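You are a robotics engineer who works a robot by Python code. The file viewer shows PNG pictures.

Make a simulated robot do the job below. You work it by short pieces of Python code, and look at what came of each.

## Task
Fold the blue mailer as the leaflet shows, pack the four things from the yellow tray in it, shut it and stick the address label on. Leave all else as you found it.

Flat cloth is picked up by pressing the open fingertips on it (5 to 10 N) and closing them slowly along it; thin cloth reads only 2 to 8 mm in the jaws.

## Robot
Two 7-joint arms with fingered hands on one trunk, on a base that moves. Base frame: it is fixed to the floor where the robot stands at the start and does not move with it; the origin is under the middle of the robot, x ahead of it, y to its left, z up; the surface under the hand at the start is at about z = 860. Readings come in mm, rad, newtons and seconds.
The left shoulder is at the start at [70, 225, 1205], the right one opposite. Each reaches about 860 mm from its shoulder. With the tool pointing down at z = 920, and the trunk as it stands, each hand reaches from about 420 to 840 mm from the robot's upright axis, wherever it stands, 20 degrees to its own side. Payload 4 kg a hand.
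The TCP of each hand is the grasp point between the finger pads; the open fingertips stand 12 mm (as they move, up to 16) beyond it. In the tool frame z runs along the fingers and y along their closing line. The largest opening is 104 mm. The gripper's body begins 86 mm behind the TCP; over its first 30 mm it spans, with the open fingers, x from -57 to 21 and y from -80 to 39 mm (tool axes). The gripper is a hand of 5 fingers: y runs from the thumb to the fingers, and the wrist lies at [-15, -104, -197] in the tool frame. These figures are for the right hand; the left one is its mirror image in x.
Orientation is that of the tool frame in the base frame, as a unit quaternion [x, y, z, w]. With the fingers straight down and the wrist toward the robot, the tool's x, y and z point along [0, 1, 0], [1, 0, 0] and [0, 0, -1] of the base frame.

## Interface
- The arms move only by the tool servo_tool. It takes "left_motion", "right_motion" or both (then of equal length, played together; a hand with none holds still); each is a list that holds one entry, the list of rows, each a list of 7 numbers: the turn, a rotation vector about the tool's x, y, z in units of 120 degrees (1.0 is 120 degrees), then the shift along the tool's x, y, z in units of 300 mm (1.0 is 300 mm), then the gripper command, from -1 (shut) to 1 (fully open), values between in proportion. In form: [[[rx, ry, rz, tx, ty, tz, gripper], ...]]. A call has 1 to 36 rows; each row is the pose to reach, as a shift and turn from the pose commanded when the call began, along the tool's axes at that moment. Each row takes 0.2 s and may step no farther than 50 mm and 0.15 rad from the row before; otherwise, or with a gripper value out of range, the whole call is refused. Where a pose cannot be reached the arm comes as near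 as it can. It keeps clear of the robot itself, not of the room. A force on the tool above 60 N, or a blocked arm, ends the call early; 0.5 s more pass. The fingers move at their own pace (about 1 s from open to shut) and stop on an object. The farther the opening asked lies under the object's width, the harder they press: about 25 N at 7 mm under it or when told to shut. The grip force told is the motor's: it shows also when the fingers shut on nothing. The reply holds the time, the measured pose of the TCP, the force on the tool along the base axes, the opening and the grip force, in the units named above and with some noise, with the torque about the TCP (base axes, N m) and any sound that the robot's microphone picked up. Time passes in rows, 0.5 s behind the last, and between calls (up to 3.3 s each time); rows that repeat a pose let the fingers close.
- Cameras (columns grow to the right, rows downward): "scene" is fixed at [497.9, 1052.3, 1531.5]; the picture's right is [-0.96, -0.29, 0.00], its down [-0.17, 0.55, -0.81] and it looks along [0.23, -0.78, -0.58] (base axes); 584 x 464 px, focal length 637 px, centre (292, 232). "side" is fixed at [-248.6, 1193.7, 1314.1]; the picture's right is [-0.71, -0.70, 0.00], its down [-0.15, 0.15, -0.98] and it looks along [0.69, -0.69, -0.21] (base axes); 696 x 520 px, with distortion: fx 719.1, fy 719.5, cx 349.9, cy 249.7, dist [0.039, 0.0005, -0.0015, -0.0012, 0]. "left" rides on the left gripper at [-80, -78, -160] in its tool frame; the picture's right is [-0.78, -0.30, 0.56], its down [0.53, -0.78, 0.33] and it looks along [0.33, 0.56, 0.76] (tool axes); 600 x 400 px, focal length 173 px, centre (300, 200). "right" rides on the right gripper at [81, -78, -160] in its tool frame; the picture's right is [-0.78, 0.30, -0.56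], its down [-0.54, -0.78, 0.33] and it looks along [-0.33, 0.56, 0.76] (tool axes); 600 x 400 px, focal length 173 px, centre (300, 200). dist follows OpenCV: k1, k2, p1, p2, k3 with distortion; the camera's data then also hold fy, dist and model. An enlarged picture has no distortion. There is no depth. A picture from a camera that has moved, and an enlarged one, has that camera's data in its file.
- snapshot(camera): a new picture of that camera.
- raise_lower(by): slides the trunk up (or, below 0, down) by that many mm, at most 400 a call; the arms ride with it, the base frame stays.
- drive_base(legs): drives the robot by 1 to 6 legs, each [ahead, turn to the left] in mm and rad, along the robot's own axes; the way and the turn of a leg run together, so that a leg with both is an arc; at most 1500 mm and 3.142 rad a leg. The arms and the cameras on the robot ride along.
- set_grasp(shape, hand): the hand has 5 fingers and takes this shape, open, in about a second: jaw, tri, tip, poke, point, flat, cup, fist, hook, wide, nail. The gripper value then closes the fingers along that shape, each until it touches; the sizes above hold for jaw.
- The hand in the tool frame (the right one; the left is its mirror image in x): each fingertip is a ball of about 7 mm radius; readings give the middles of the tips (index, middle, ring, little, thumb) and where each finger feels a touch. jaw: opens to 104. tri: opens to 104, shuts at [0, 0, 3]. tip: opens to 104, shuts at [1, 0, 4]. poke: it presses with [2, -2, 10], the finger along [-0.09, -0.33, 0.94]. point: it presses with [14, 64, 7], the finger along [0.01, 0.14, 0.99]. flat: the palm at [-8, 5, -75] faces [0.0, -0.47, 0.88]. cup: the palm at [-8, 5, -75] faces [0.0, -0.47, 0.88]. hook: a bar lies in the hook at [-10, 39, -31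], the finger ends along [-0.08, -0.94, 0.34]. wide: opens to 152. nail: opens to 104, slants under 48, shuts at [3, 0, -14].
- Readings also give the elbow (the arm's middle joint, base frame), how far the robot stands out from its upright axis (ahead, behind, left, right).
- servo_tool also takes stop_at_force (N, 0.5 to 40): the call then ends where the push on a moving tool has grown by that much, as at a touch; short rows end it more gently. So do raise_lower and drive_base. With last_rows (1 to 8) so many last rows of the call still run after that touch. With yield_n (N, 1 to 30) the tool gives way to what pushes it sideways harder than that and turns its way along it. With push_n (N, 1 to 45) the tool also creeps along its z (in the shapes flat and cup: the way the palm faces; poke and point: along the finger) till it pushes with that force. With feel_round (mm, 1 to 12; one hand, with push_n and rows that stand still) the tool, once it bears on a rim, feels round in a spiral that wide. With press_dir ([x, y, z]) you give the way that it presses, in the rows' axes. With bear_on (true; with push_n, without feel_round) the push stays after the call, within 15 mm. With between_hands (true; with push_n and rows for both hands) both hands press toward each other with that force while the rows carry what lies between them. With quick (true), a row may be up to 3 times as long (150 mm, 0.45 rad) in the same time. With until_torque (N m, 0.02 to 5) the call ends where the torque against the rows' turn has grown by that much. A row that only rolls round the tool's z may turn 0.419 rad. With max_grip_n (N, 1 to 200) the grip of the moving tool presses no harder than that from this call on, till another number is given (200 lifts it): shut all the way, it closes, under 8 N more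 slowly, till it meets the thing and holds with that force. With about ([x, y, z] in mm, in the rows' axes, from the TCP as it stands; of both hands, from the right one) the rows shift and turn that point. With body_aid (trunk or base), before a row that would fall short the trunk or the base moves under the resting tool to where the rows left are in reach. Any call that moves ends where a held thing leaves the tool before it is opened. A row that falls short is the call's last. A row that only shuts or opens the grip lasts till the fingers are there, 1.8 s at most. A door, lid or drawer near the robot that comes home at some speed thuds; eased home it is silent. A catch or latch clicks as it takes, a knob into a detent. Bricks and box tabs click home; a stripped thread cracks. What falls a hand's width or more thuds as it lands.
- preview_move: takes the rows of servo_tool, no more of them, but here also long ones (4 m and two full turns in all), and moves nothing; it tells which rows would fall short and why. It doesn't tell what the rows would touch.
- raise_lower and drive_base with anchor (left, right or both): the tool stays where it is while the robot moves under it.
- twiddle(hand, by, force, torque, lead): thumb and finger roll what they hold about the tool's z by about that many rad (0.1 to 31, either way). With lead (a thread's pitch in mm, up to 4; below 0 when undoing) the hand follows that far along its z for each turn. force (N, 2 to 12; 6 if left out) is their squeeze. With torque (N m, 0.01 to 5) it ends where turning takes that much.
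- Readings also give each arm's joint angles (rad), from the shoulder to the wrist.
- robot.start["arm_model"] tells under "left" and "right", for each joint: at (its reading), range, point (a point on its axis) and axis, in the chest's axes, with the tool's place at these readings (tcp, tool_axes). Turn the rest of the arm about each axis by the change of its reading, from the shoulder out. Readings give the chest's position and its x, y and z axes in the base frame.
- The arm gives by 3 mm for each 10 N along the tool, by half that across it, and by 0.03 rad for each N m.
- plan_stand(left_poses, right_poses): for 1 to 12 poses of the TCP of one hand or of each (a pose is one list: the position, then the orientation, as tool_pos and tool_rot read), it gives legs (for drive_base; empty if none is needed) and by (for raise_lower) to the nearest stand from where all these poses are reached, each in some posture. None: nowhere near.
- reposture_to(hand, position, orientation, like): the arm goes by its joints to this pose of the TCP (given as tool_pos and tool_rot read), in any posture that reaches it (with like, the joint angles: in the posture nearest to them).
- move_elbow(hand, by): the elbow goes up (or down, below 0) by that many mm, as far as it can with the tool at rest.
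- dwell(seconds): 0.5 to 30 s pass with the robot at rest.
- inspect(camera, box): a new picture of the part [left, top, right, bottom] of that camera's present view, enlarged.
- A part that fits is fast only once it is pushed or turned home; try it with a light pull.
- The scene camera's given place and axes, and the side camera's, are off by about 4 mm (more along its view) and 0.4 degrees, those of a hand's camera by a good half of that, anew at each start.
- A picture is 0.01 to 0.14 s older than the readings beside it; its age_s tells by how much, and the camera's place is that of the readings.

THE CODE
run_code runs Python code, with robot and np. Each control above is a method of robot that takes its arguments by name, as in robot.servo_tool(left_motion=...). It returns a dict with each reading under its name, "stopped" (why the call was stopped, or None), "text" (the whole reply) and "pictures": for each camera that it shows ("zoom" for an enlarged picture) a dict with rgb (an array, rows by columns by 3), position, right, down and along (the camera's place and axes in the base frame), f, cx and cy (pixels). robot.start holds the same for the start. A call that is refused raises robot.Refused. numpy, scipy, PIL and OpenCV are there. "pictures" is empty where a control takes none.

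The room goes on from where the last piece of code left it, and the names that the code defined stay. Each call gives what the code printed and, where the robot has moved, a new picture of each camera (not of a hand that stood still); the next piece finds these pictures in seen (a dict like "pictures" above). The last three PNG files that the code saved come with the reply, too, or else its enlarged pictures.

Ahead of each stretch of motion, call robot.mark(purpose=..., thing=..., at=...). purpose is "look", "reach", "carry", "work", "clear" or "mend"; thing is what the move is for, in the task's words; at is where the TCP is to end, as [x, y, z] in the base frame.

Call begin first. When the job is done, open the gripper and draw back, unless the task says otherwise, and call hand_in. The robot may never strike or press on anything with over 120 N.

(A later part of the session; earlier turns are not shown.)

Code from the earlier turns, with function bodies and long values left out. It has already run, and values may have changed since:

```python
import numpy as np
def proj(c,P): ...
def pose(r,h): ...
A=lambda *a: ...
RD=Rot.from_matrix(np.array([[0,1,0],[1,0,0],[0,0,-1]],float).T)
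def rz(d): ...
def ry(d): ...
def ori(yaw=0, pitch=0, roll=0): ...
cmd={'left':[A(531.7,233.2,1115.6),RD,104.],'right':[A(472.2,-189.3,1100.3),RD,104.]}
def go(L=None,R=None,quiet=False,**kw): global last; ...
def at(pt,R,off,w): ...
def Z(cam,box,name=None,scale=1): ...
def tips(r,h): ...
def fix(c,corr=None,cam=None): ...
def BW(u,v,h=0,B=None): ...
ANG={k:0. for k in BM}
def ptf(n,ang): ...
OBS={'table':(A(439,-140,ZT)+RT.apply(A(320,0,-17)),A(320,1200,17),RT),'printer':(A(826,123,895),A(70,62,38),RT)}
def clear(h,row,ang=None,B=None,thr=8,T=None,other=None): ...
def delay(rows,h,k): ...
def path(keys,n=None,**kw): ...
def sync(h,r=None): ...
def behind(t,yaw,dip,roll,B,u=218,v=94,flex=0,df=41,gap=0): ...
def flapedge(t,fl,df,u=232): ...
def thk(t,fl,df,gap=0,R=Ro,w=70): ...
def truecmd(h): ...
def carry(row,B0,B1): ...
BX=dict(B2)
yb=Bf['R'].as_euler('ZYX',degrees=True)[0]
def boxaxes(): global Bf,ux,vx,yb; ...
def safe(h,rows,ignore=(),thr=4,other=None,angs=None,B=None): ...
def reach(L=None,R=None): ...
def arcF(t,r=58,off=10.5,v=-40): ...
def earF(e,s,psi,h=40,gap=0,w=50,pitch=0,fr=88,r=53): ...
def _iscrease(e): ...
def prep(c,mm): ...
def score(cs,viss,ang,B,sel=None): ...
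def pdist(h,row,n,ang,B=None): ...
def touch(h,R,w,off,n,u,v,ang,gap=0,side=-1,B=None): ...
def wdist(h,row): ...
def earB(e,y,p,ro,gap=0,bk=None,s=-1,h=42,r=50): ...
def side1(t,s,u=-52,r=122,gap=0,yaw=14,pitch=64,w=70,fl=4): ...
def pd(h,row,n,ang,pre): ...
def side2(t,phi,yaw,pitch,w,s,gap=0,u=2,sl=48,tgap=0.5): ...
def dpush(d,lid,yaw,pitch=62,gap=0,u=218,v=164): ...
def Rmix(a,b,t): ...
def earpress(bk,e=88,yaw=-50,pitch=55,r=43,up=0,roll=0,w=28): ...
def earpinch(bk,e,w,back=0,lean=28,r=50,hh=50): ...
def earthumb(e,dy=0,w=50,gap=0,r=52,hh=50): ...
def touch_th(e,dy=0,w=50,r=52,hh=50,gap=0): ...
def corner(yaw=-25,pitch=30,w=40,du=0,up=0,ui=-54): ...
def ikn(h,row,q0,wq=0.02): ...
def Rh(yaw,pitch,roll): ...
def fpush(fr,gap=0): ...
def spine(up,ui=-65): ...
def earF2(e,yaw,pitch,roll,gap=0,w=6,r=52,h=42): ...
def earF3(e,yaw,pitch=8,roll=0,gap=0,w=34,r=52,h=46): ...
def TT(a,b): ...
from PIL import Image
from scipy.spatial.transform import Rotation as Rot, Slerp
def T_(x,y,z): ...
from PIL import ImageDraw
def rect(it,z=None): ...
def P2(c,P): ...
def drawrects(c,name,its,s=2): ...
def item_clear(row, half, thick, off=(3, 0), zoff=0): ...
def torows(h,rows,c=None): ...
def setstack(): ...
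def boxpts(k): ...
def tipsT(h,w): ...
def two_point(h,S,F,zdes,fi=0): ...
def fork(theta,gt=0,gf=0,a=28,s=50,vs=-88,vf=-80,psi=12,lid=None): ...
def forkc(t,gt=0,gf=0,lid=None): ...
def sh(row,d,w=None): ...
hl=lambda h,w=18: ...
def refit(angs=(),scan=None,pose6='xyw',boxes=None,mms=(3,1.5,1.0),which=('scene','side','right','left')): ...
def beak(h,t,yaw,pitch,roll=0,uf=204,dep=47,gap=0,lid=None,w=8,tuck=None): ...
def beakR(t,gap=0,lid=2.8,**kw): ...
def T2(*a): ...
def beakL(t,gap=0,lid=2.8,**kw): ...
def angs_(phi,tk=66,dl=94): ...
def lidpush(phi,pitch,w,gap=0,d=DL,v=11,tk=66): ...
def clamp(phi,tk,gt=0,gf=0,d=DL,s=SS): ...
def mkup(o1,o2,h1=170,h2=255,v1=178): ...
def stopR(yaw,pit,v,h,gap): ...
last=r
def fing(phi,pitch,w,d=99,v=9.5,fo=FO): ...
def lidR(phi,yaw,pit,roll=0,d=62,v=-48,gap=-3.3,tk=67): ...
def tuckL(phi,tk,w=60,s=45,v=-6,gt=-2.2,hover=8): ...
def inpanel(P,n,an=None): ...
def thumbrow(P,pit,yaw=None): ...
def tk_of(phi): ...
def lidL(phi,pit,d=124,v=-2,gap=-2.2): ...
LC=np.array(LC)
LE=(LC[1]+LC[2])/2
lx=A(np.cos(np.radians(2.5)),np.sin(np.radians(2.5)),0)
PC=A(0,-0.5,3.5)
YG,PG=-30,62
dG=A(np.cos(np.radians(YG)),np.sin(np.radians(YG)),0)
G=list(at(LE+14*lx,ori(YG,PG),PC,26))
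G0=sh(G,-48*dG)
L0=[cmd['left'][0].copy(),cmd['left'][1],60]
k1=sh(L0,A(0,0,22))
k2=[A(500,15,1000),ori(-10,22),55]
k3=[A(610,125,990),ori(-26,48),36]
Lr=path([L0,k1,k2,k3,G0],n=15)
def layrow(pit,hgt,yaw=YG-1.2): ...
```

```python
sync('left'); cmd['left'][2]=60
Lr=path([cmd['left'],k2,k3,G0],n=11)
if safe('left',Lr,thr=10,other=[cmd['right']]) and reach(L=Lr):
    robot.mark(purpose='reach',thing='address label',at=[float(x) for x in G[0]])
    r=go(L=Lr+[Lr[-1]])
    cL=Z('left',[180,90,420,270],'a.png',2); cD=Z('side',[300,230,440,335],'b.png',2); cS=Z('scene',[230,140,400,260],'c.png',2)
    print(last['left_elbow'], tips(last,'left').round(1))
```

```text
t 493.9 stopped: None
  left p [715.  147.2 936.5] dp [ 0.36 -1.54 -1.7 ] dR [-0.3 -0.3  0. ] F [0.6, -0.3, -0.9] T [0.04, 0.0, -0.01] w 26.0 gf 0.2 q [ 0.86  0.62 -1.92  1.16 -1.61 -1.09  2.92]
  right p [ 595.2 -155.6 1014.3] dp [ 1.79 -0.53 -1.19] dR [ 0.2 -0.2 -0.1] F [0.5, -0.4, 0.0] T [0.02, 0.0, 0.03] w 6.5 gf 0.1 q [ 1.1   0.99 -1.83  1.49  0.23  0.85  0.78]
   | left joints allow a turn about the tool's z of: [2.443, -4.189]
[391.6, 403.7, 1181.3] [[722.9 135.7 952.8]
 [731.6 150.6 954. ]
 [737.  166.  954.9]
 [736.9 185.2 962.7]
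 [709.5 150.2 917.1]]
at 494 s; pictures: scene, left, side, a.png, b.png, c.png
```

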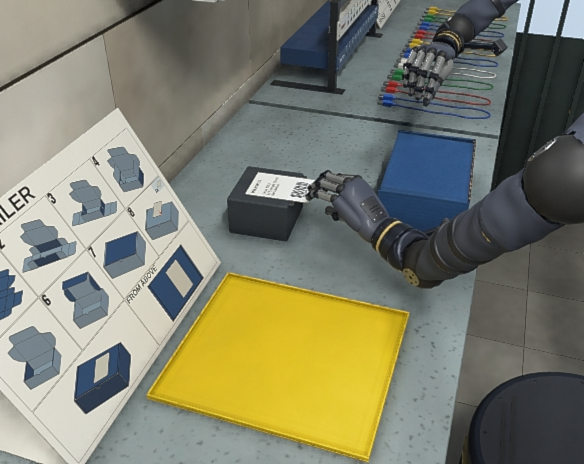

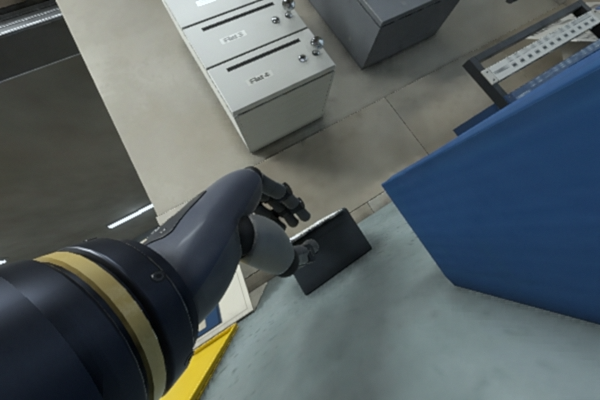

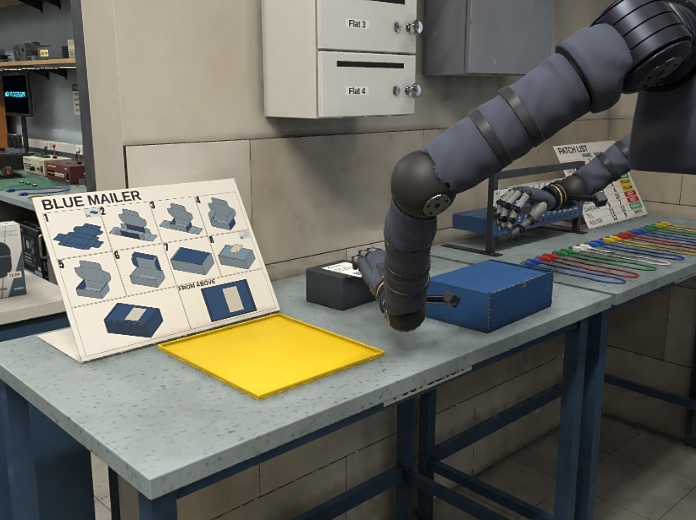

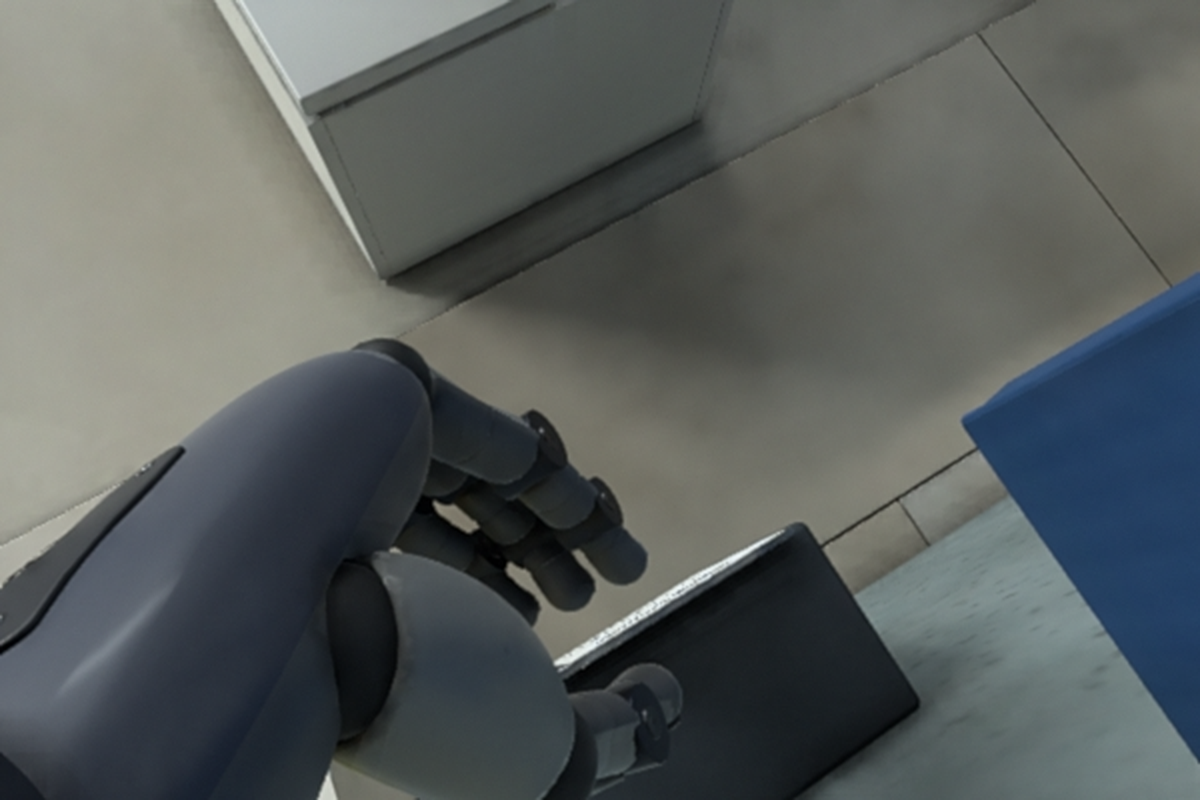

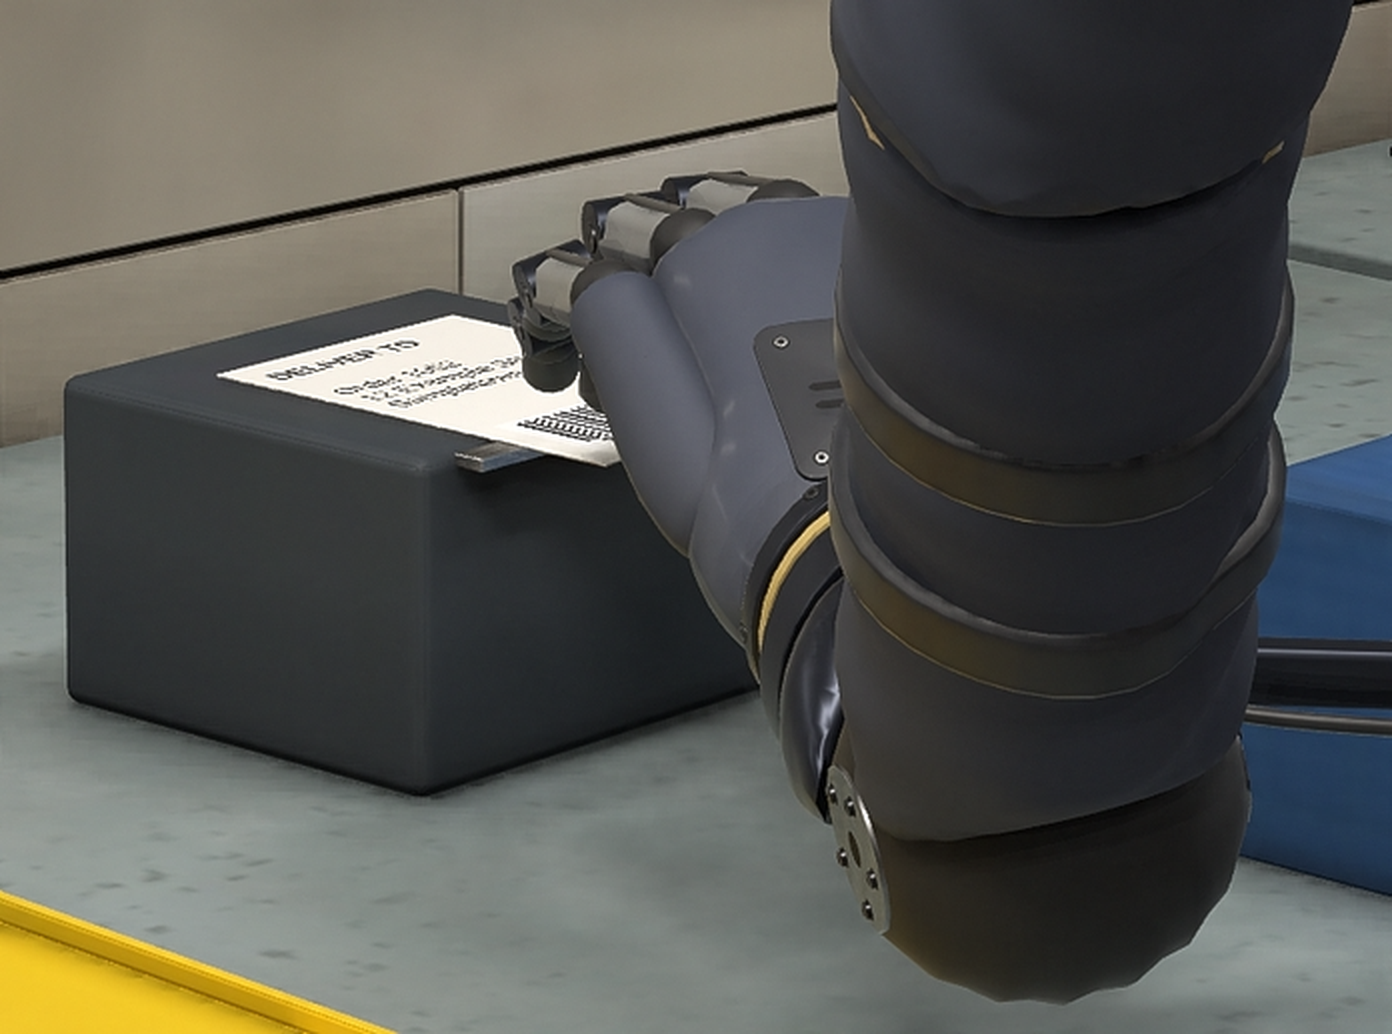

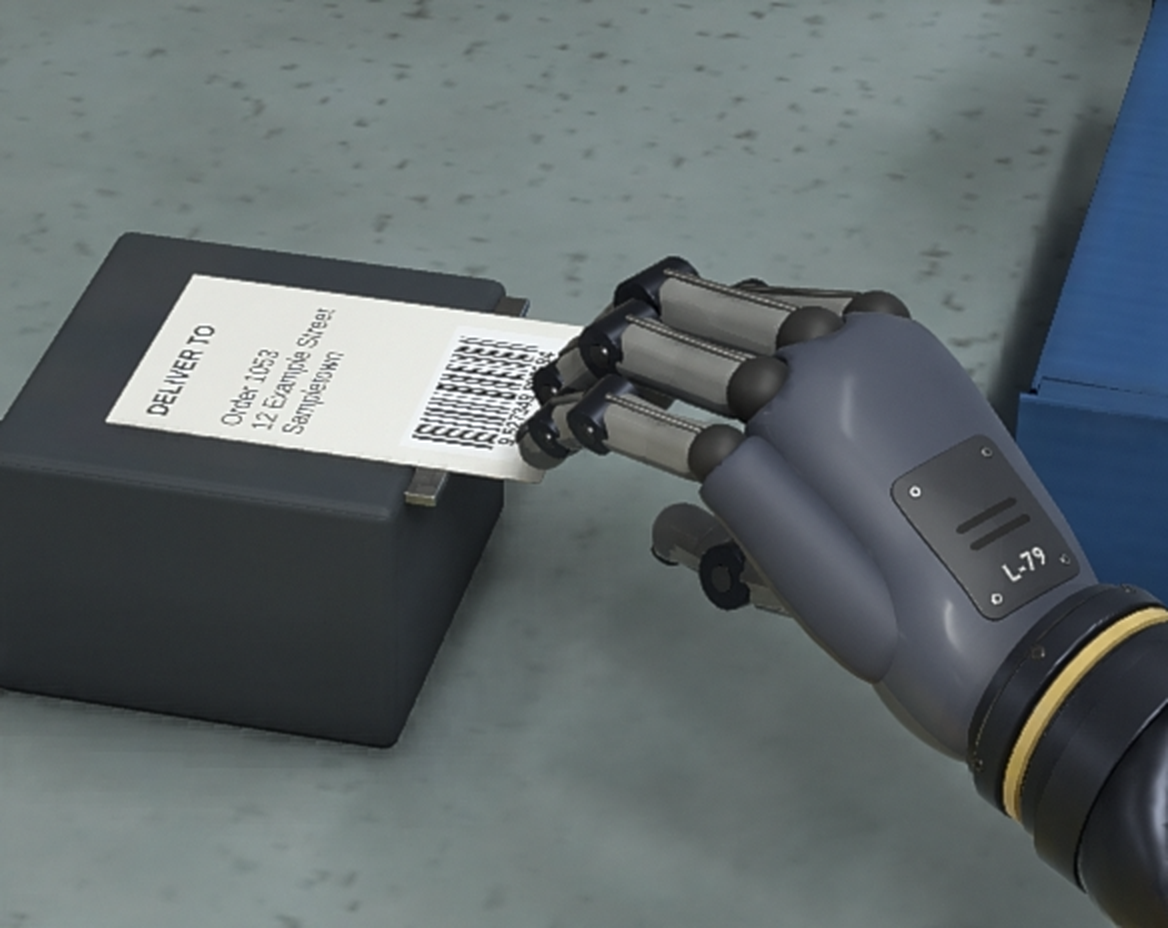

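```python
def marks(c,P,name,scale=2,poly=None,col=(255,0,0),rad=None):
    f=fix(c); im=Image.fromarray(c['rgb']).resize((int(c['rgb'].shape[1]*scale),int(c['rgb'].shape[0]*scale)),Image.LANCZOS); D=ImageDraw.Draw(im)
    for i,p in enumerate(P):
        u=proj(f,np.array([p]))[0]*scale
        rr=3 if rad is None else rad*f['f']*scale/float((np.array(p)-f['position'])@np.array(f['along']))
        D.ellipse([u[0]-rr,u[1]-rr,u[0]+rr,u[1]+rr],outline=col)
    for Q in (poly or []):
        U=proj(f,np.array(Q))*scale
        for u in U: D.ellipse([u[0]-2,u[1]-2,u[0]+2,u[1]+2],fill=(0,255,0))
        for i in range(len(U)):
            a_,b_=U[i],U[(i+1)%len(U)]
            for t in np.linspace(0,1,30): x=a_+(b_-a_)*t; D.point(tuple(x),fill=(0,255,0)); D.point((x[0]+1,x[1]),fill=(0,255,0))
    im.save(name)
cL=Z('left',[270,185,380,260])
marks(cL,tips(last,'left'),'a.png',2,poly=[LC],rad=7)
marks(cS,tips(last,'left'),'c.png',2,poly=[LC],rad=7)
```

```text
at 494 s; pictures: a.png, c.png
```

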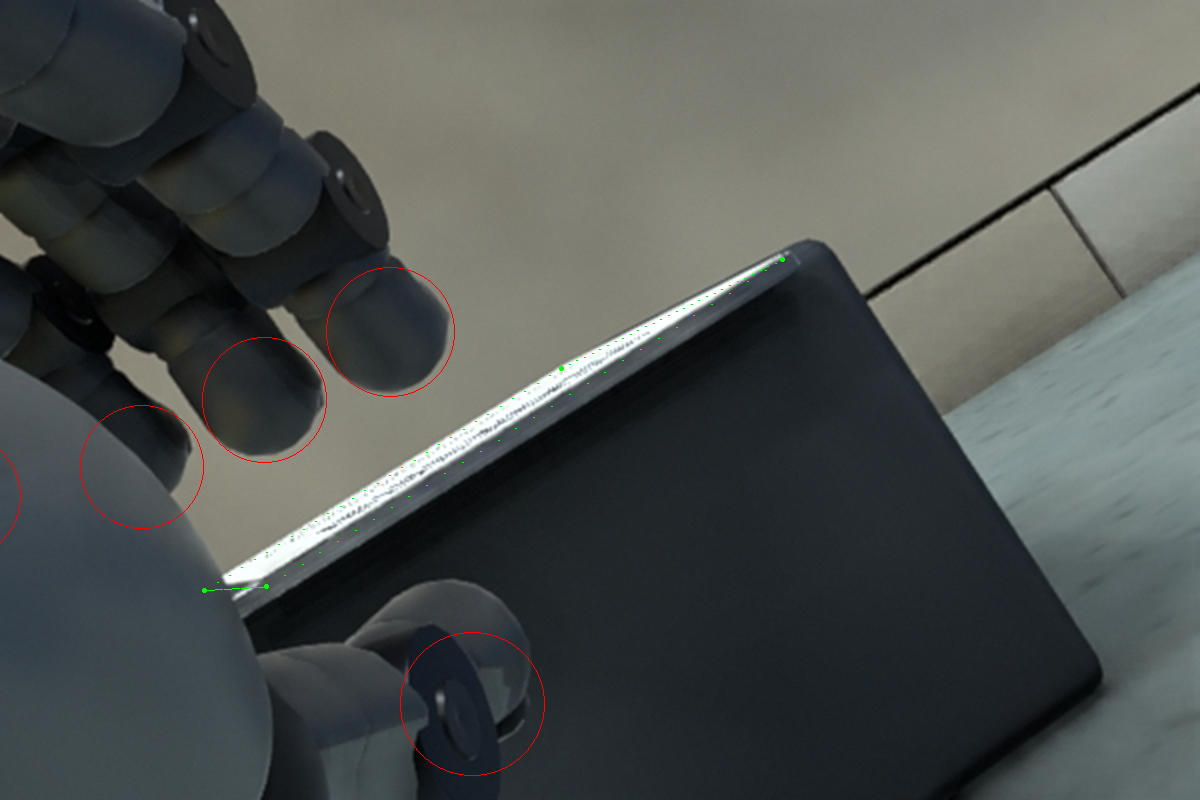

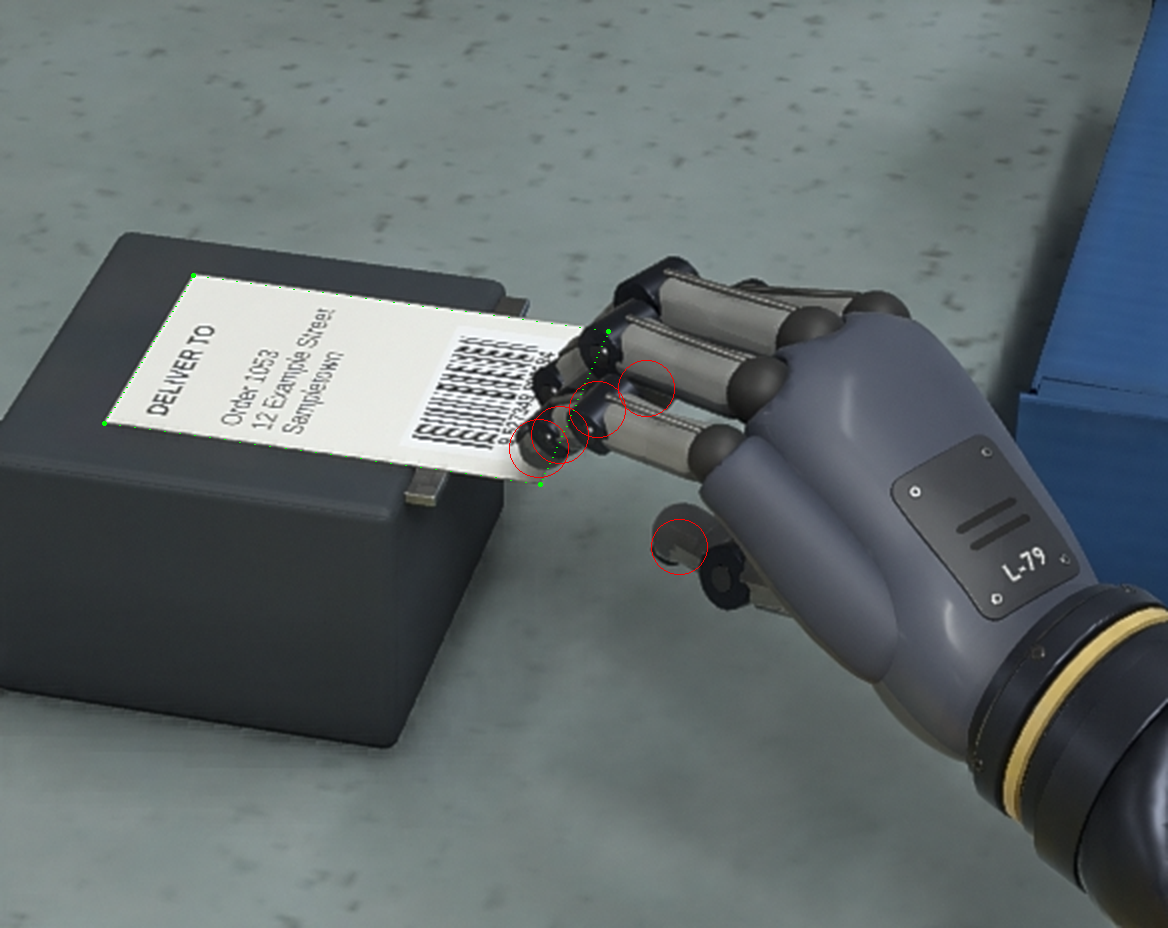

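```python
sync('left'); cmd['left'][2]=26
G=list(at(LE+15*lx+A(0,0,0.3),ori(YG,PG),PC,24))
Lr=path([cmd['left'],G],n=4)
Lr+= [sh(G,0,12),sh(G,0,0),sh(G,0,0)]
r=go(L=Lr,max_grip_n=15)
cL=Z('left',[250,165,380,265],'a.png',2); cS=Z('scene',[230,140,360,240],'c.png',2)
print(tips(last,'left').round(1))
```

```text
t 497.8 stopped: None
  left p [758.6 125.8 939.2] dp [1.4  1.02 0.7 ] dR [ 0.2 -0.1  0. ] F [0.0, -0.2, 1.4] T [0.02, -0.14, 0.02] w 7.5 gf 14.8 q [ 0.89  0.5  -1.9   1.   -1.61 -1.02  2.98]
  right p [ 595.2 -155.5 1014.1] dp [ 1.79 -0.43 -1.39] dR [ 0.2 -0.2 -0.1] F [-0.5, 0.1, 0.1] T [0.01, 0.01, -0.01] w 6.5 gf 0.0 q [ 1.1   0.99 -1.83  1.49  0.23  0.85  0.78]
   | left_mean force: [0.14, 0.1, 0.37]
   | left_touch: [[-6.5, 4.1, 4.2], [7.4, 4.8, 8.8], [26.8, 2.0, 1.5], -, [-1.0, -0.7, -4.2]]
   | right_mean force: [0.1, -0.18, 0.05]
   | left joints allow a turn about the tool's z of: [2.443, -4.363]
[[760.5 117.2 945.1]
 [769.8 130.5 945.5]
 [774.3 147.5 944.3]
 [774.5 166.1 952.3]
 [757.6 125.8 935.1]]
at 498 s; pictures: scene, left, side, a.png, c.png
```

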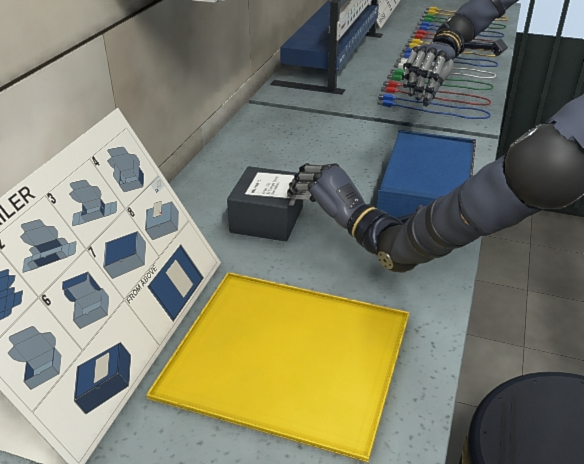

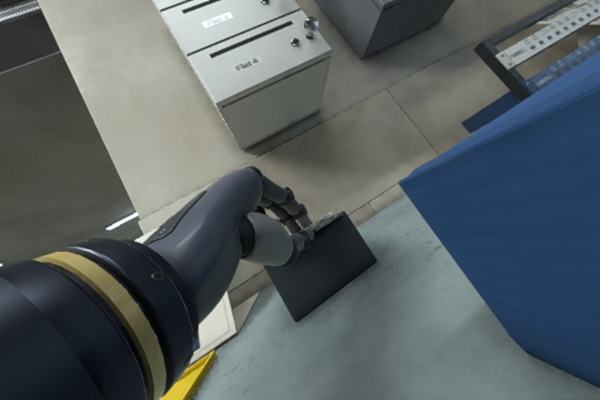

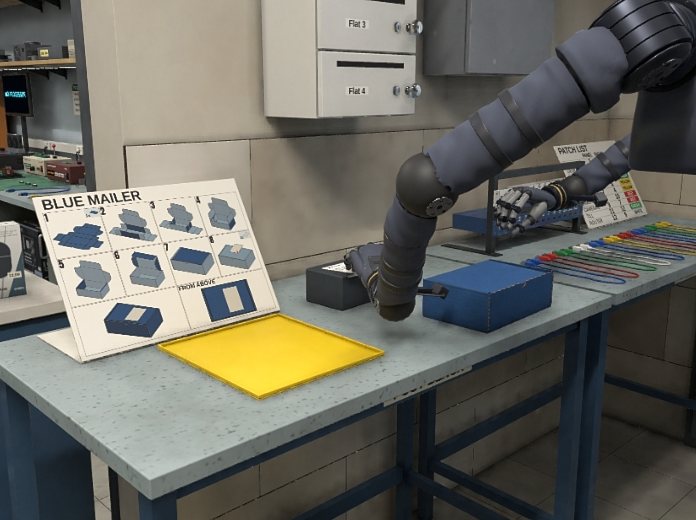

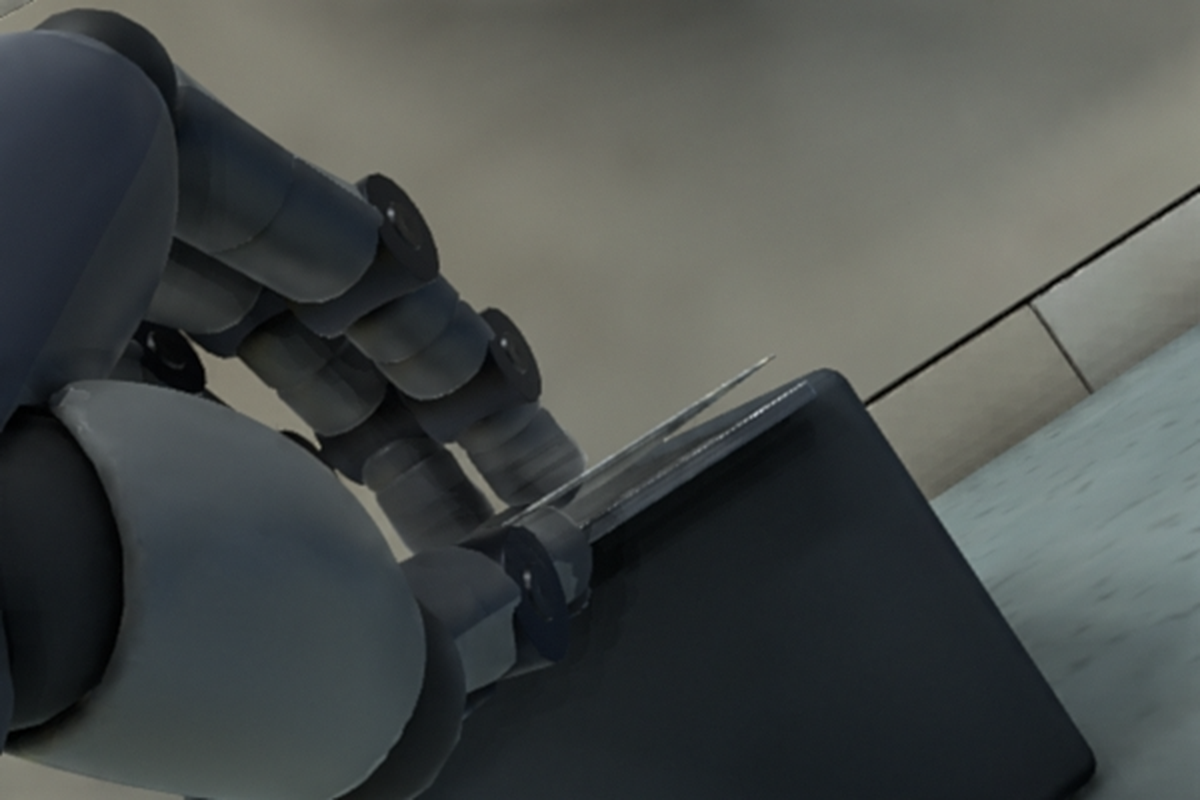

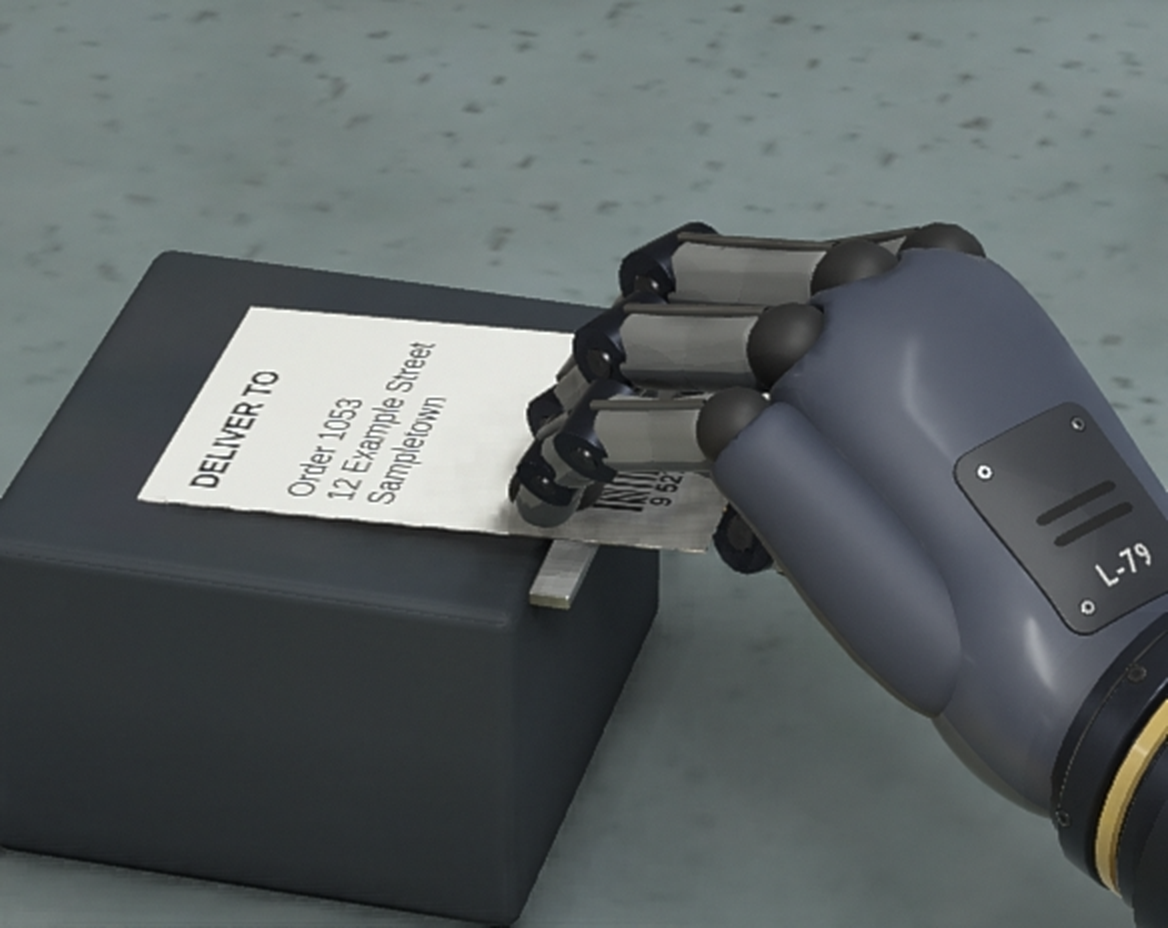

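```python
robot.mark(purpose='carry',thing='address label',at=[float(x) for x in layrow(62,140)[0]])
L0=cmd['left']
Lr=[sh(L0,A(-x,0,z)) for x,z in [(0,3),(1,9),(2,17),(4,27),(6,38),(9,48),(12,55)]]
r=go(L=Lr)
cL=Z('left',[230,145,410,285],'a.png',2); cS=Z('scene',[230,120,380,240],'c.png',2); cD=Z('side',[300,220,420,310],'b.png',2)
print(tips(last,'left').round(1))
```

```text
t 499.6 stopped: None
  left p [745.  126.6 993.9] dp [-0.2   1.82  0.4 ] dR [0.2 0.1 0.1] F [0.2, -0.1, -0.3] T [-0.01, -0.03, -0.01] w 4.6 gf 15.4 q [ 0.97  0.66 -1.88  1.31 -1.52 -0.96  2.81]
  right p [ 595.1 -155.5 1014.2] dp [ 1.69 -0.43 -1.29] dR [ 0.2 -0.2 -0.1] F [0.0, -0.5, 0.5] T [0.0, 0.03, 0.01] w 6.5 gf 0.2 q [ 1.1   0.99 -1.83  1.49  0.23  0.85  0.78]
   | left_touch: [[-6.7, 4.6, 3.0], [10.1, 1.4, 1.9], [26.1, -1.5, -1.0], -, [1.0, 2.8, 1.5]]
   | left joints allow a turn about the tool's z of: [2.269, -3.84]
[[ 746.9  118.   999.8]
 [ 755.9  132.1  998.8]
 [ 759.8  149.9  998.5]
 [ 760.9  166.9 1006.9]
 [ 744.4  125.6  990.4]]
at 500 s; pictures: scene, left, side, a.png, c.png, b.png
```

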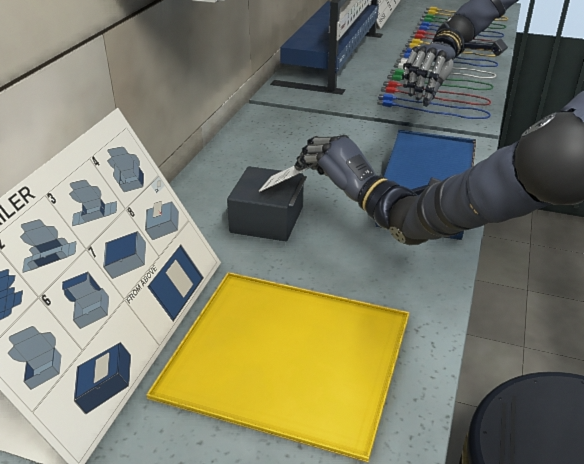

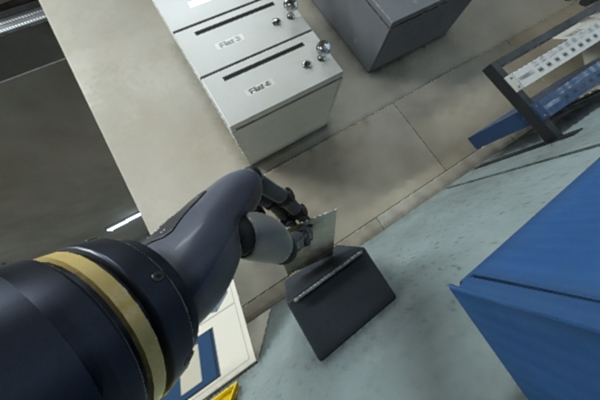

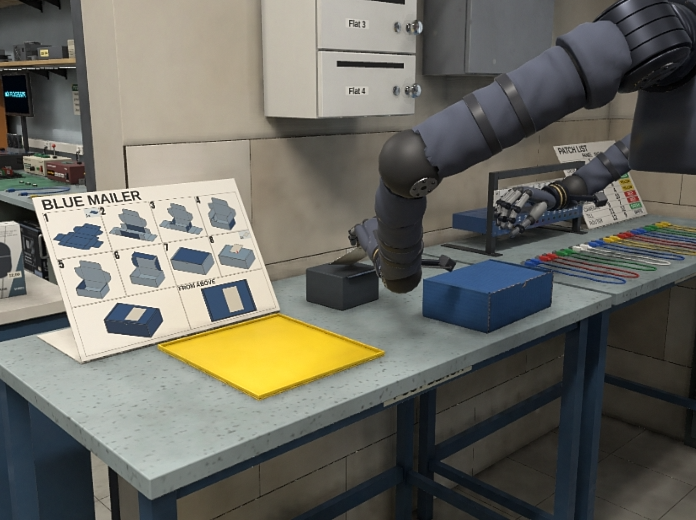

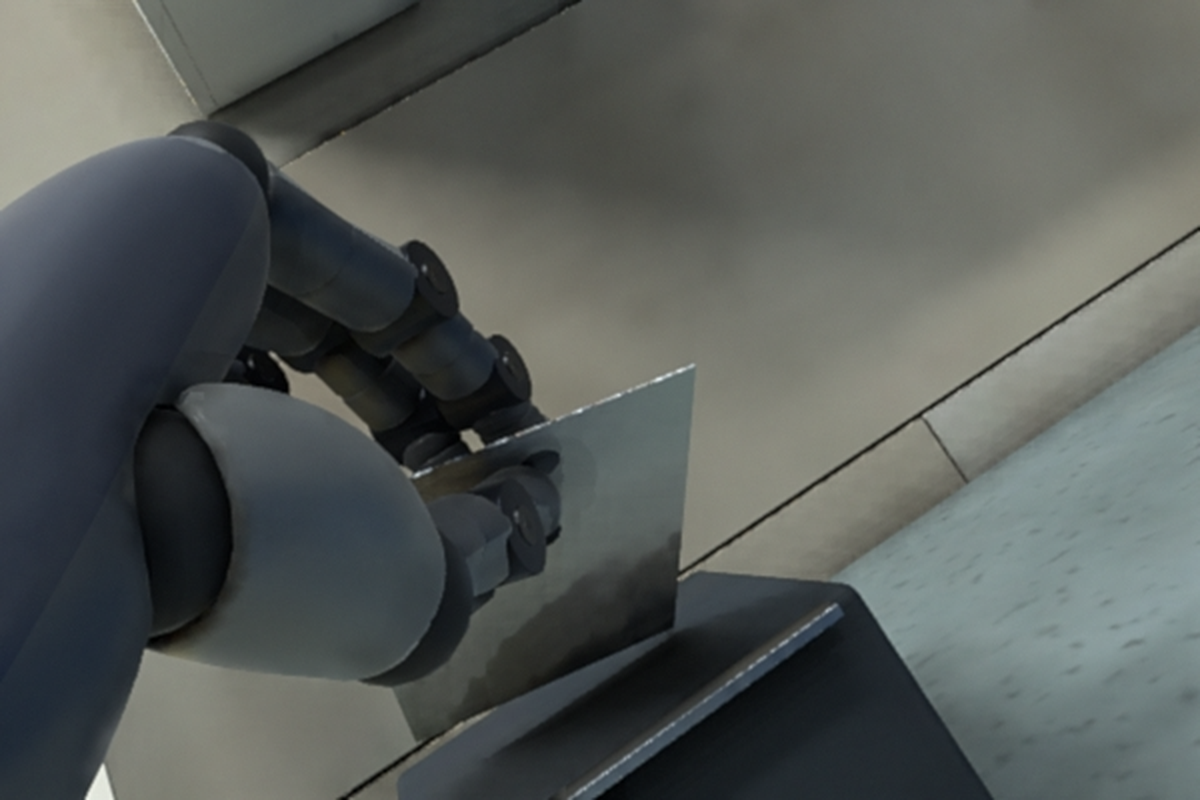

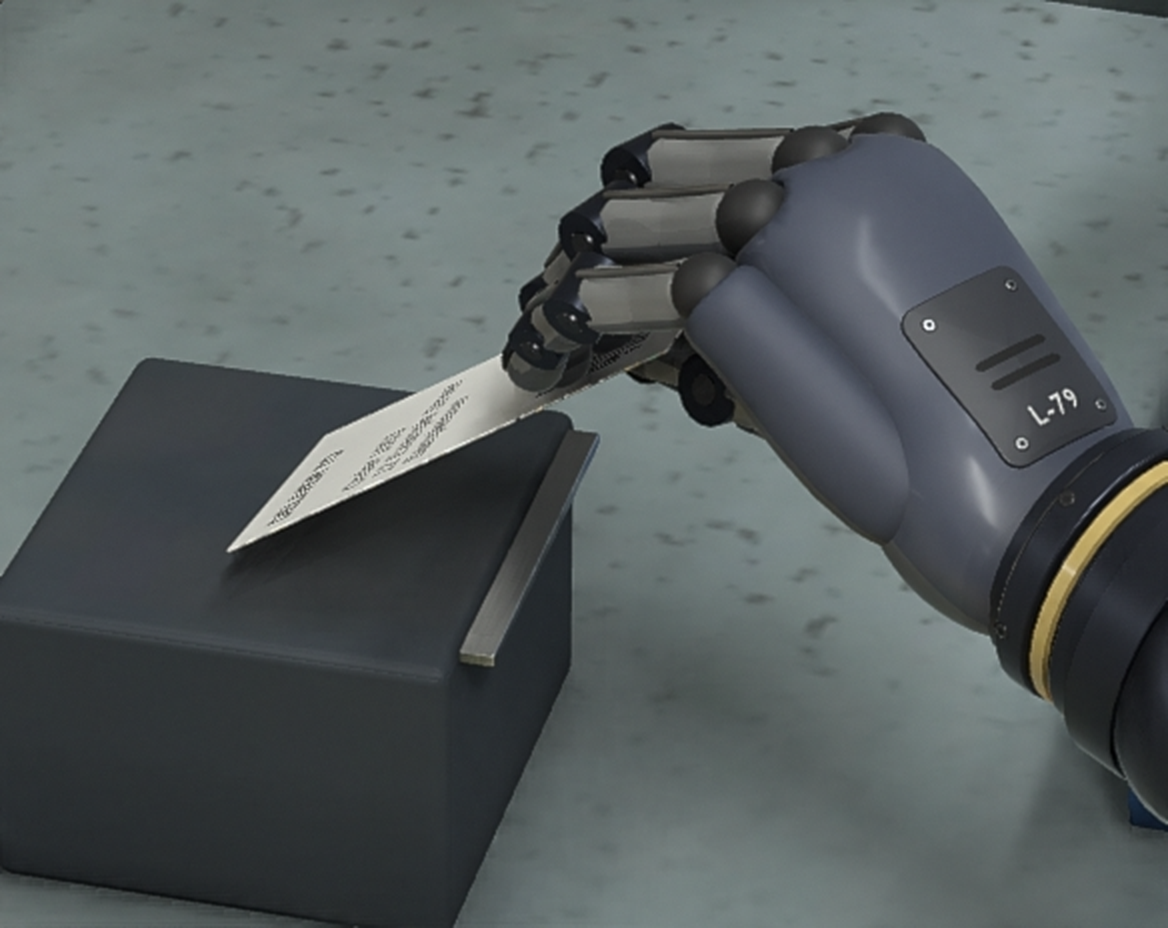

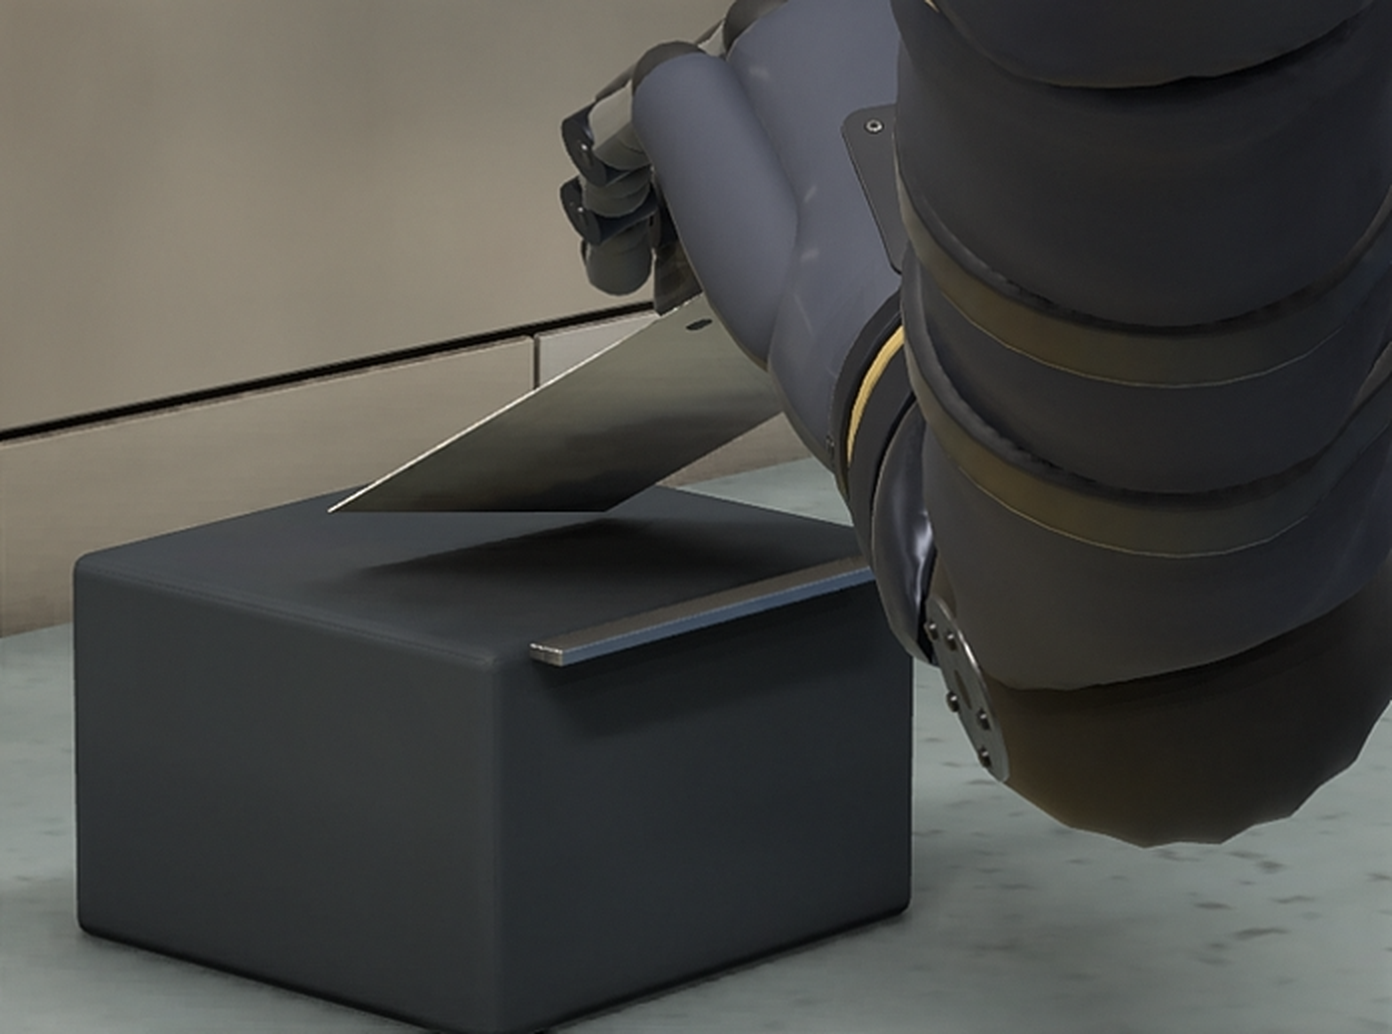

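```python
from scipy.optimize import least_squares
LM=np.array([(57,-38,0),(-57,-38,0),(-57,38,0),(57,38,0)],float)  # far-right, near-right, near-left, far-left
def fitlabel(obs,p0,R0):
    def res(x):
        P=x[:3]+(Rot.from_rotvec(x[3:])*R0).apply(LM); o=[]
        for f,i,uv in obs:
            d=float((P[i]-f['position'])@np.array(f['along']))
            o+=list((proj(f,P[i:i+1])[0]-np.array(uv))*d/f['f'])
        return np.array(o)
    s=least_squares(res,np.r_[p0,0,0,0]); return s.x[:3],Rot.from_rotvec(s.x[3:])*R0,s.fun.round(1)
fS,fD,fL=fix(cS),fix(cD),fix(cL)
obs=[(fS,3,A(228,551)/2),(fS,0,A(326,435)/2),(fD,3,A(329,511)/2),(fD,0,A(607,511)/2),(fL,1,A(694,364)/2),(fL,0,A(674,627)/2),(fL,3,A(415,741)/2)]
lp,lR,e_=fitlabel(obs,A(790,125,975),ry(28))
print(lp,lR.as_euler('ZYX',degrees=True),e_); print((lp+lR.apply(LM)).round(1))
pL,RL=pose(last,'left'); hp=RL.inv().apply(lp-pL); hR=RL.inv()*lR
print('in hand',hp,hR.as_matrix().round(2))
print('tips in label',lR.inv().apply(tips(last,'left')-lp).round(1))
marks(cL,[],'a.png',2,poly=[lp+lR.apply(LM)])
```

```text
[782.01 127.87 973.39] [ 7.63 31.26 11.75] [-0.5  0.2 -0.   0.5  0.4 -0.3  0.2 -0.3  0.1 -0.1  0.1 -0.3 -0.2  0.3]
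[[ 831.3   96.9  937.2]
 [ 734.7   84.   996.4]
 [ 732.8  158.8 1009.6]
 [ 829.3  171.7  950.4]]
in hand [19.5  -3.26 37.43] [[ 0.52  0.84  0.15]
 [-0.14 -0.09  0.99]
 [ 0.84 -0.53  0.07]]
tips in label [[-44.5  -4.3   4.8]
 [-34.8   9.2   6.9]
 [-29.4  26.6   6.3]
 [-30.9  44.8  11.6]
 [-40.9   1.6  -5.4]]
at 500 s; pictures: a.png
```

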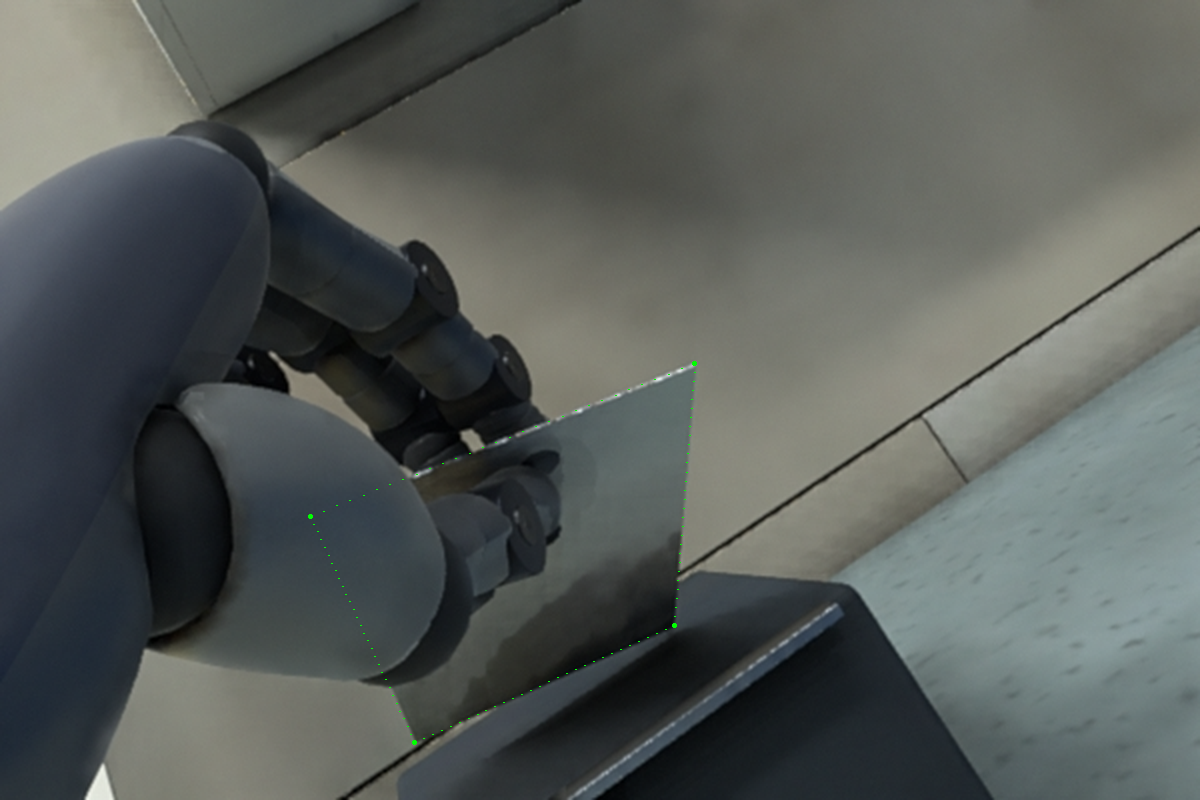

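```python
ANG.update(lid=92.5,tuck=88); boxaxes(); print(yb,BX['p'])
def lidtop(u,v):
    R_,t_=ptf('lid',ANG); n=R_[:,2]; p0=R_@A(200,0,-3)+t_
    return p0[2]-(n[0]*(u-p0[0])+n[1]*(v-p0[1]))/n[2]
print([round(lidtop(u,-20),1) for u in (57,0,-57)])
def labpose(th,lift=0,du=0,dv=0):
    R=rz(yb)*ry(th); E=BW(57+du,-20+dv,lidtop(57,-20)+0.5+lift)
    return E-R.apply([57,0,0]),R
def handfor(th,dl,lift=0,du=0,dv=0):
    p,R=labpose(th,lift,du,dv)
    Rh=R*hR.inv()*Rot.from_rotvec([np.radians(dl),0,0])
    pin=hR.inv().apply(PC-hp)+hR.inv().apply([0,0,-1])*3.0*abs(dl)/26   # pinch point in the label
    return [p+R.apply(pin)-Rh.apply(PC),Rh,0]
def ypr(R):
    M=R*RD.inv(); z=R.apply([0,0,1]); x=R.apply([1,0,0]); 
    return round(float(np.degrees(np.arctan2(-x[0],x[1]))),1), round(float(np.degrees(np.arccos(-z[2]))),1), round(float(np.degrees(np.arcsin(x[2]))),1)
for th,dl in [(31,0),(25,6),(18,13),(12,20),(12,-20),(10,24),(8,26),(8,30)]:
    x=handfor(th,dl); print(th,dl,x[0].round(1),ypr(x[1]),clear('left',x,thr=12))
```

```text
1.2821172248923534 [559.96 -32.91 862.5 ]
[np.float64(79.3), np.float64(77.3), np.float64(75.3)]
31 0 [531.2 -50.3 991.4] (-30.6, 68.0, -8.0) {}
25 6 [526.1 -50.1 982.6] (-31.1, 66.9, -4.8) {}
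18 13 [521.4 -49.9 971.7] (-31.4, 65.8, -1.0) {}
12 20 [518.3 -49.7 962. ] (-31.4, 63.8, 2.2) {'front': ('th2', 7.2), 'lid': ('th2', 4.1), 'tuck': ('th2', 9.4)}
12 -20 [517.9 -49.3 959.7] (-31.4, 103.8, 2.2) {'front': ('th1', -14.5), 'lid': ('th2', -10.0), 'tuck': ('th1', -11.8), 'table': ('ring', -14.5)}
10 24 [517.4 -49.5 958.8] (-31.3, 61.5, 3.3) {'front': ('th2', 5.5), 'lid': ('th2', 1.8), 'tuck': ('th2', 7.2)}
8 26 [516.8 -49.5 955.4] (-31.2, 61.3, 4.4) {'front': ('th2', 2.6), 'lid': ('th2', -1.4), 'tuck': ('th2', 3.9)}
8 30 [516.5 -49.3 955.6] (-31.2, 57.3, 4.4) {'front': ('th2', 5.0), 'lid': ('th2', 0.4), 'tuck': ('th2', 5.6)}
at 500 s; pictures: none, as the robot has not moved
```

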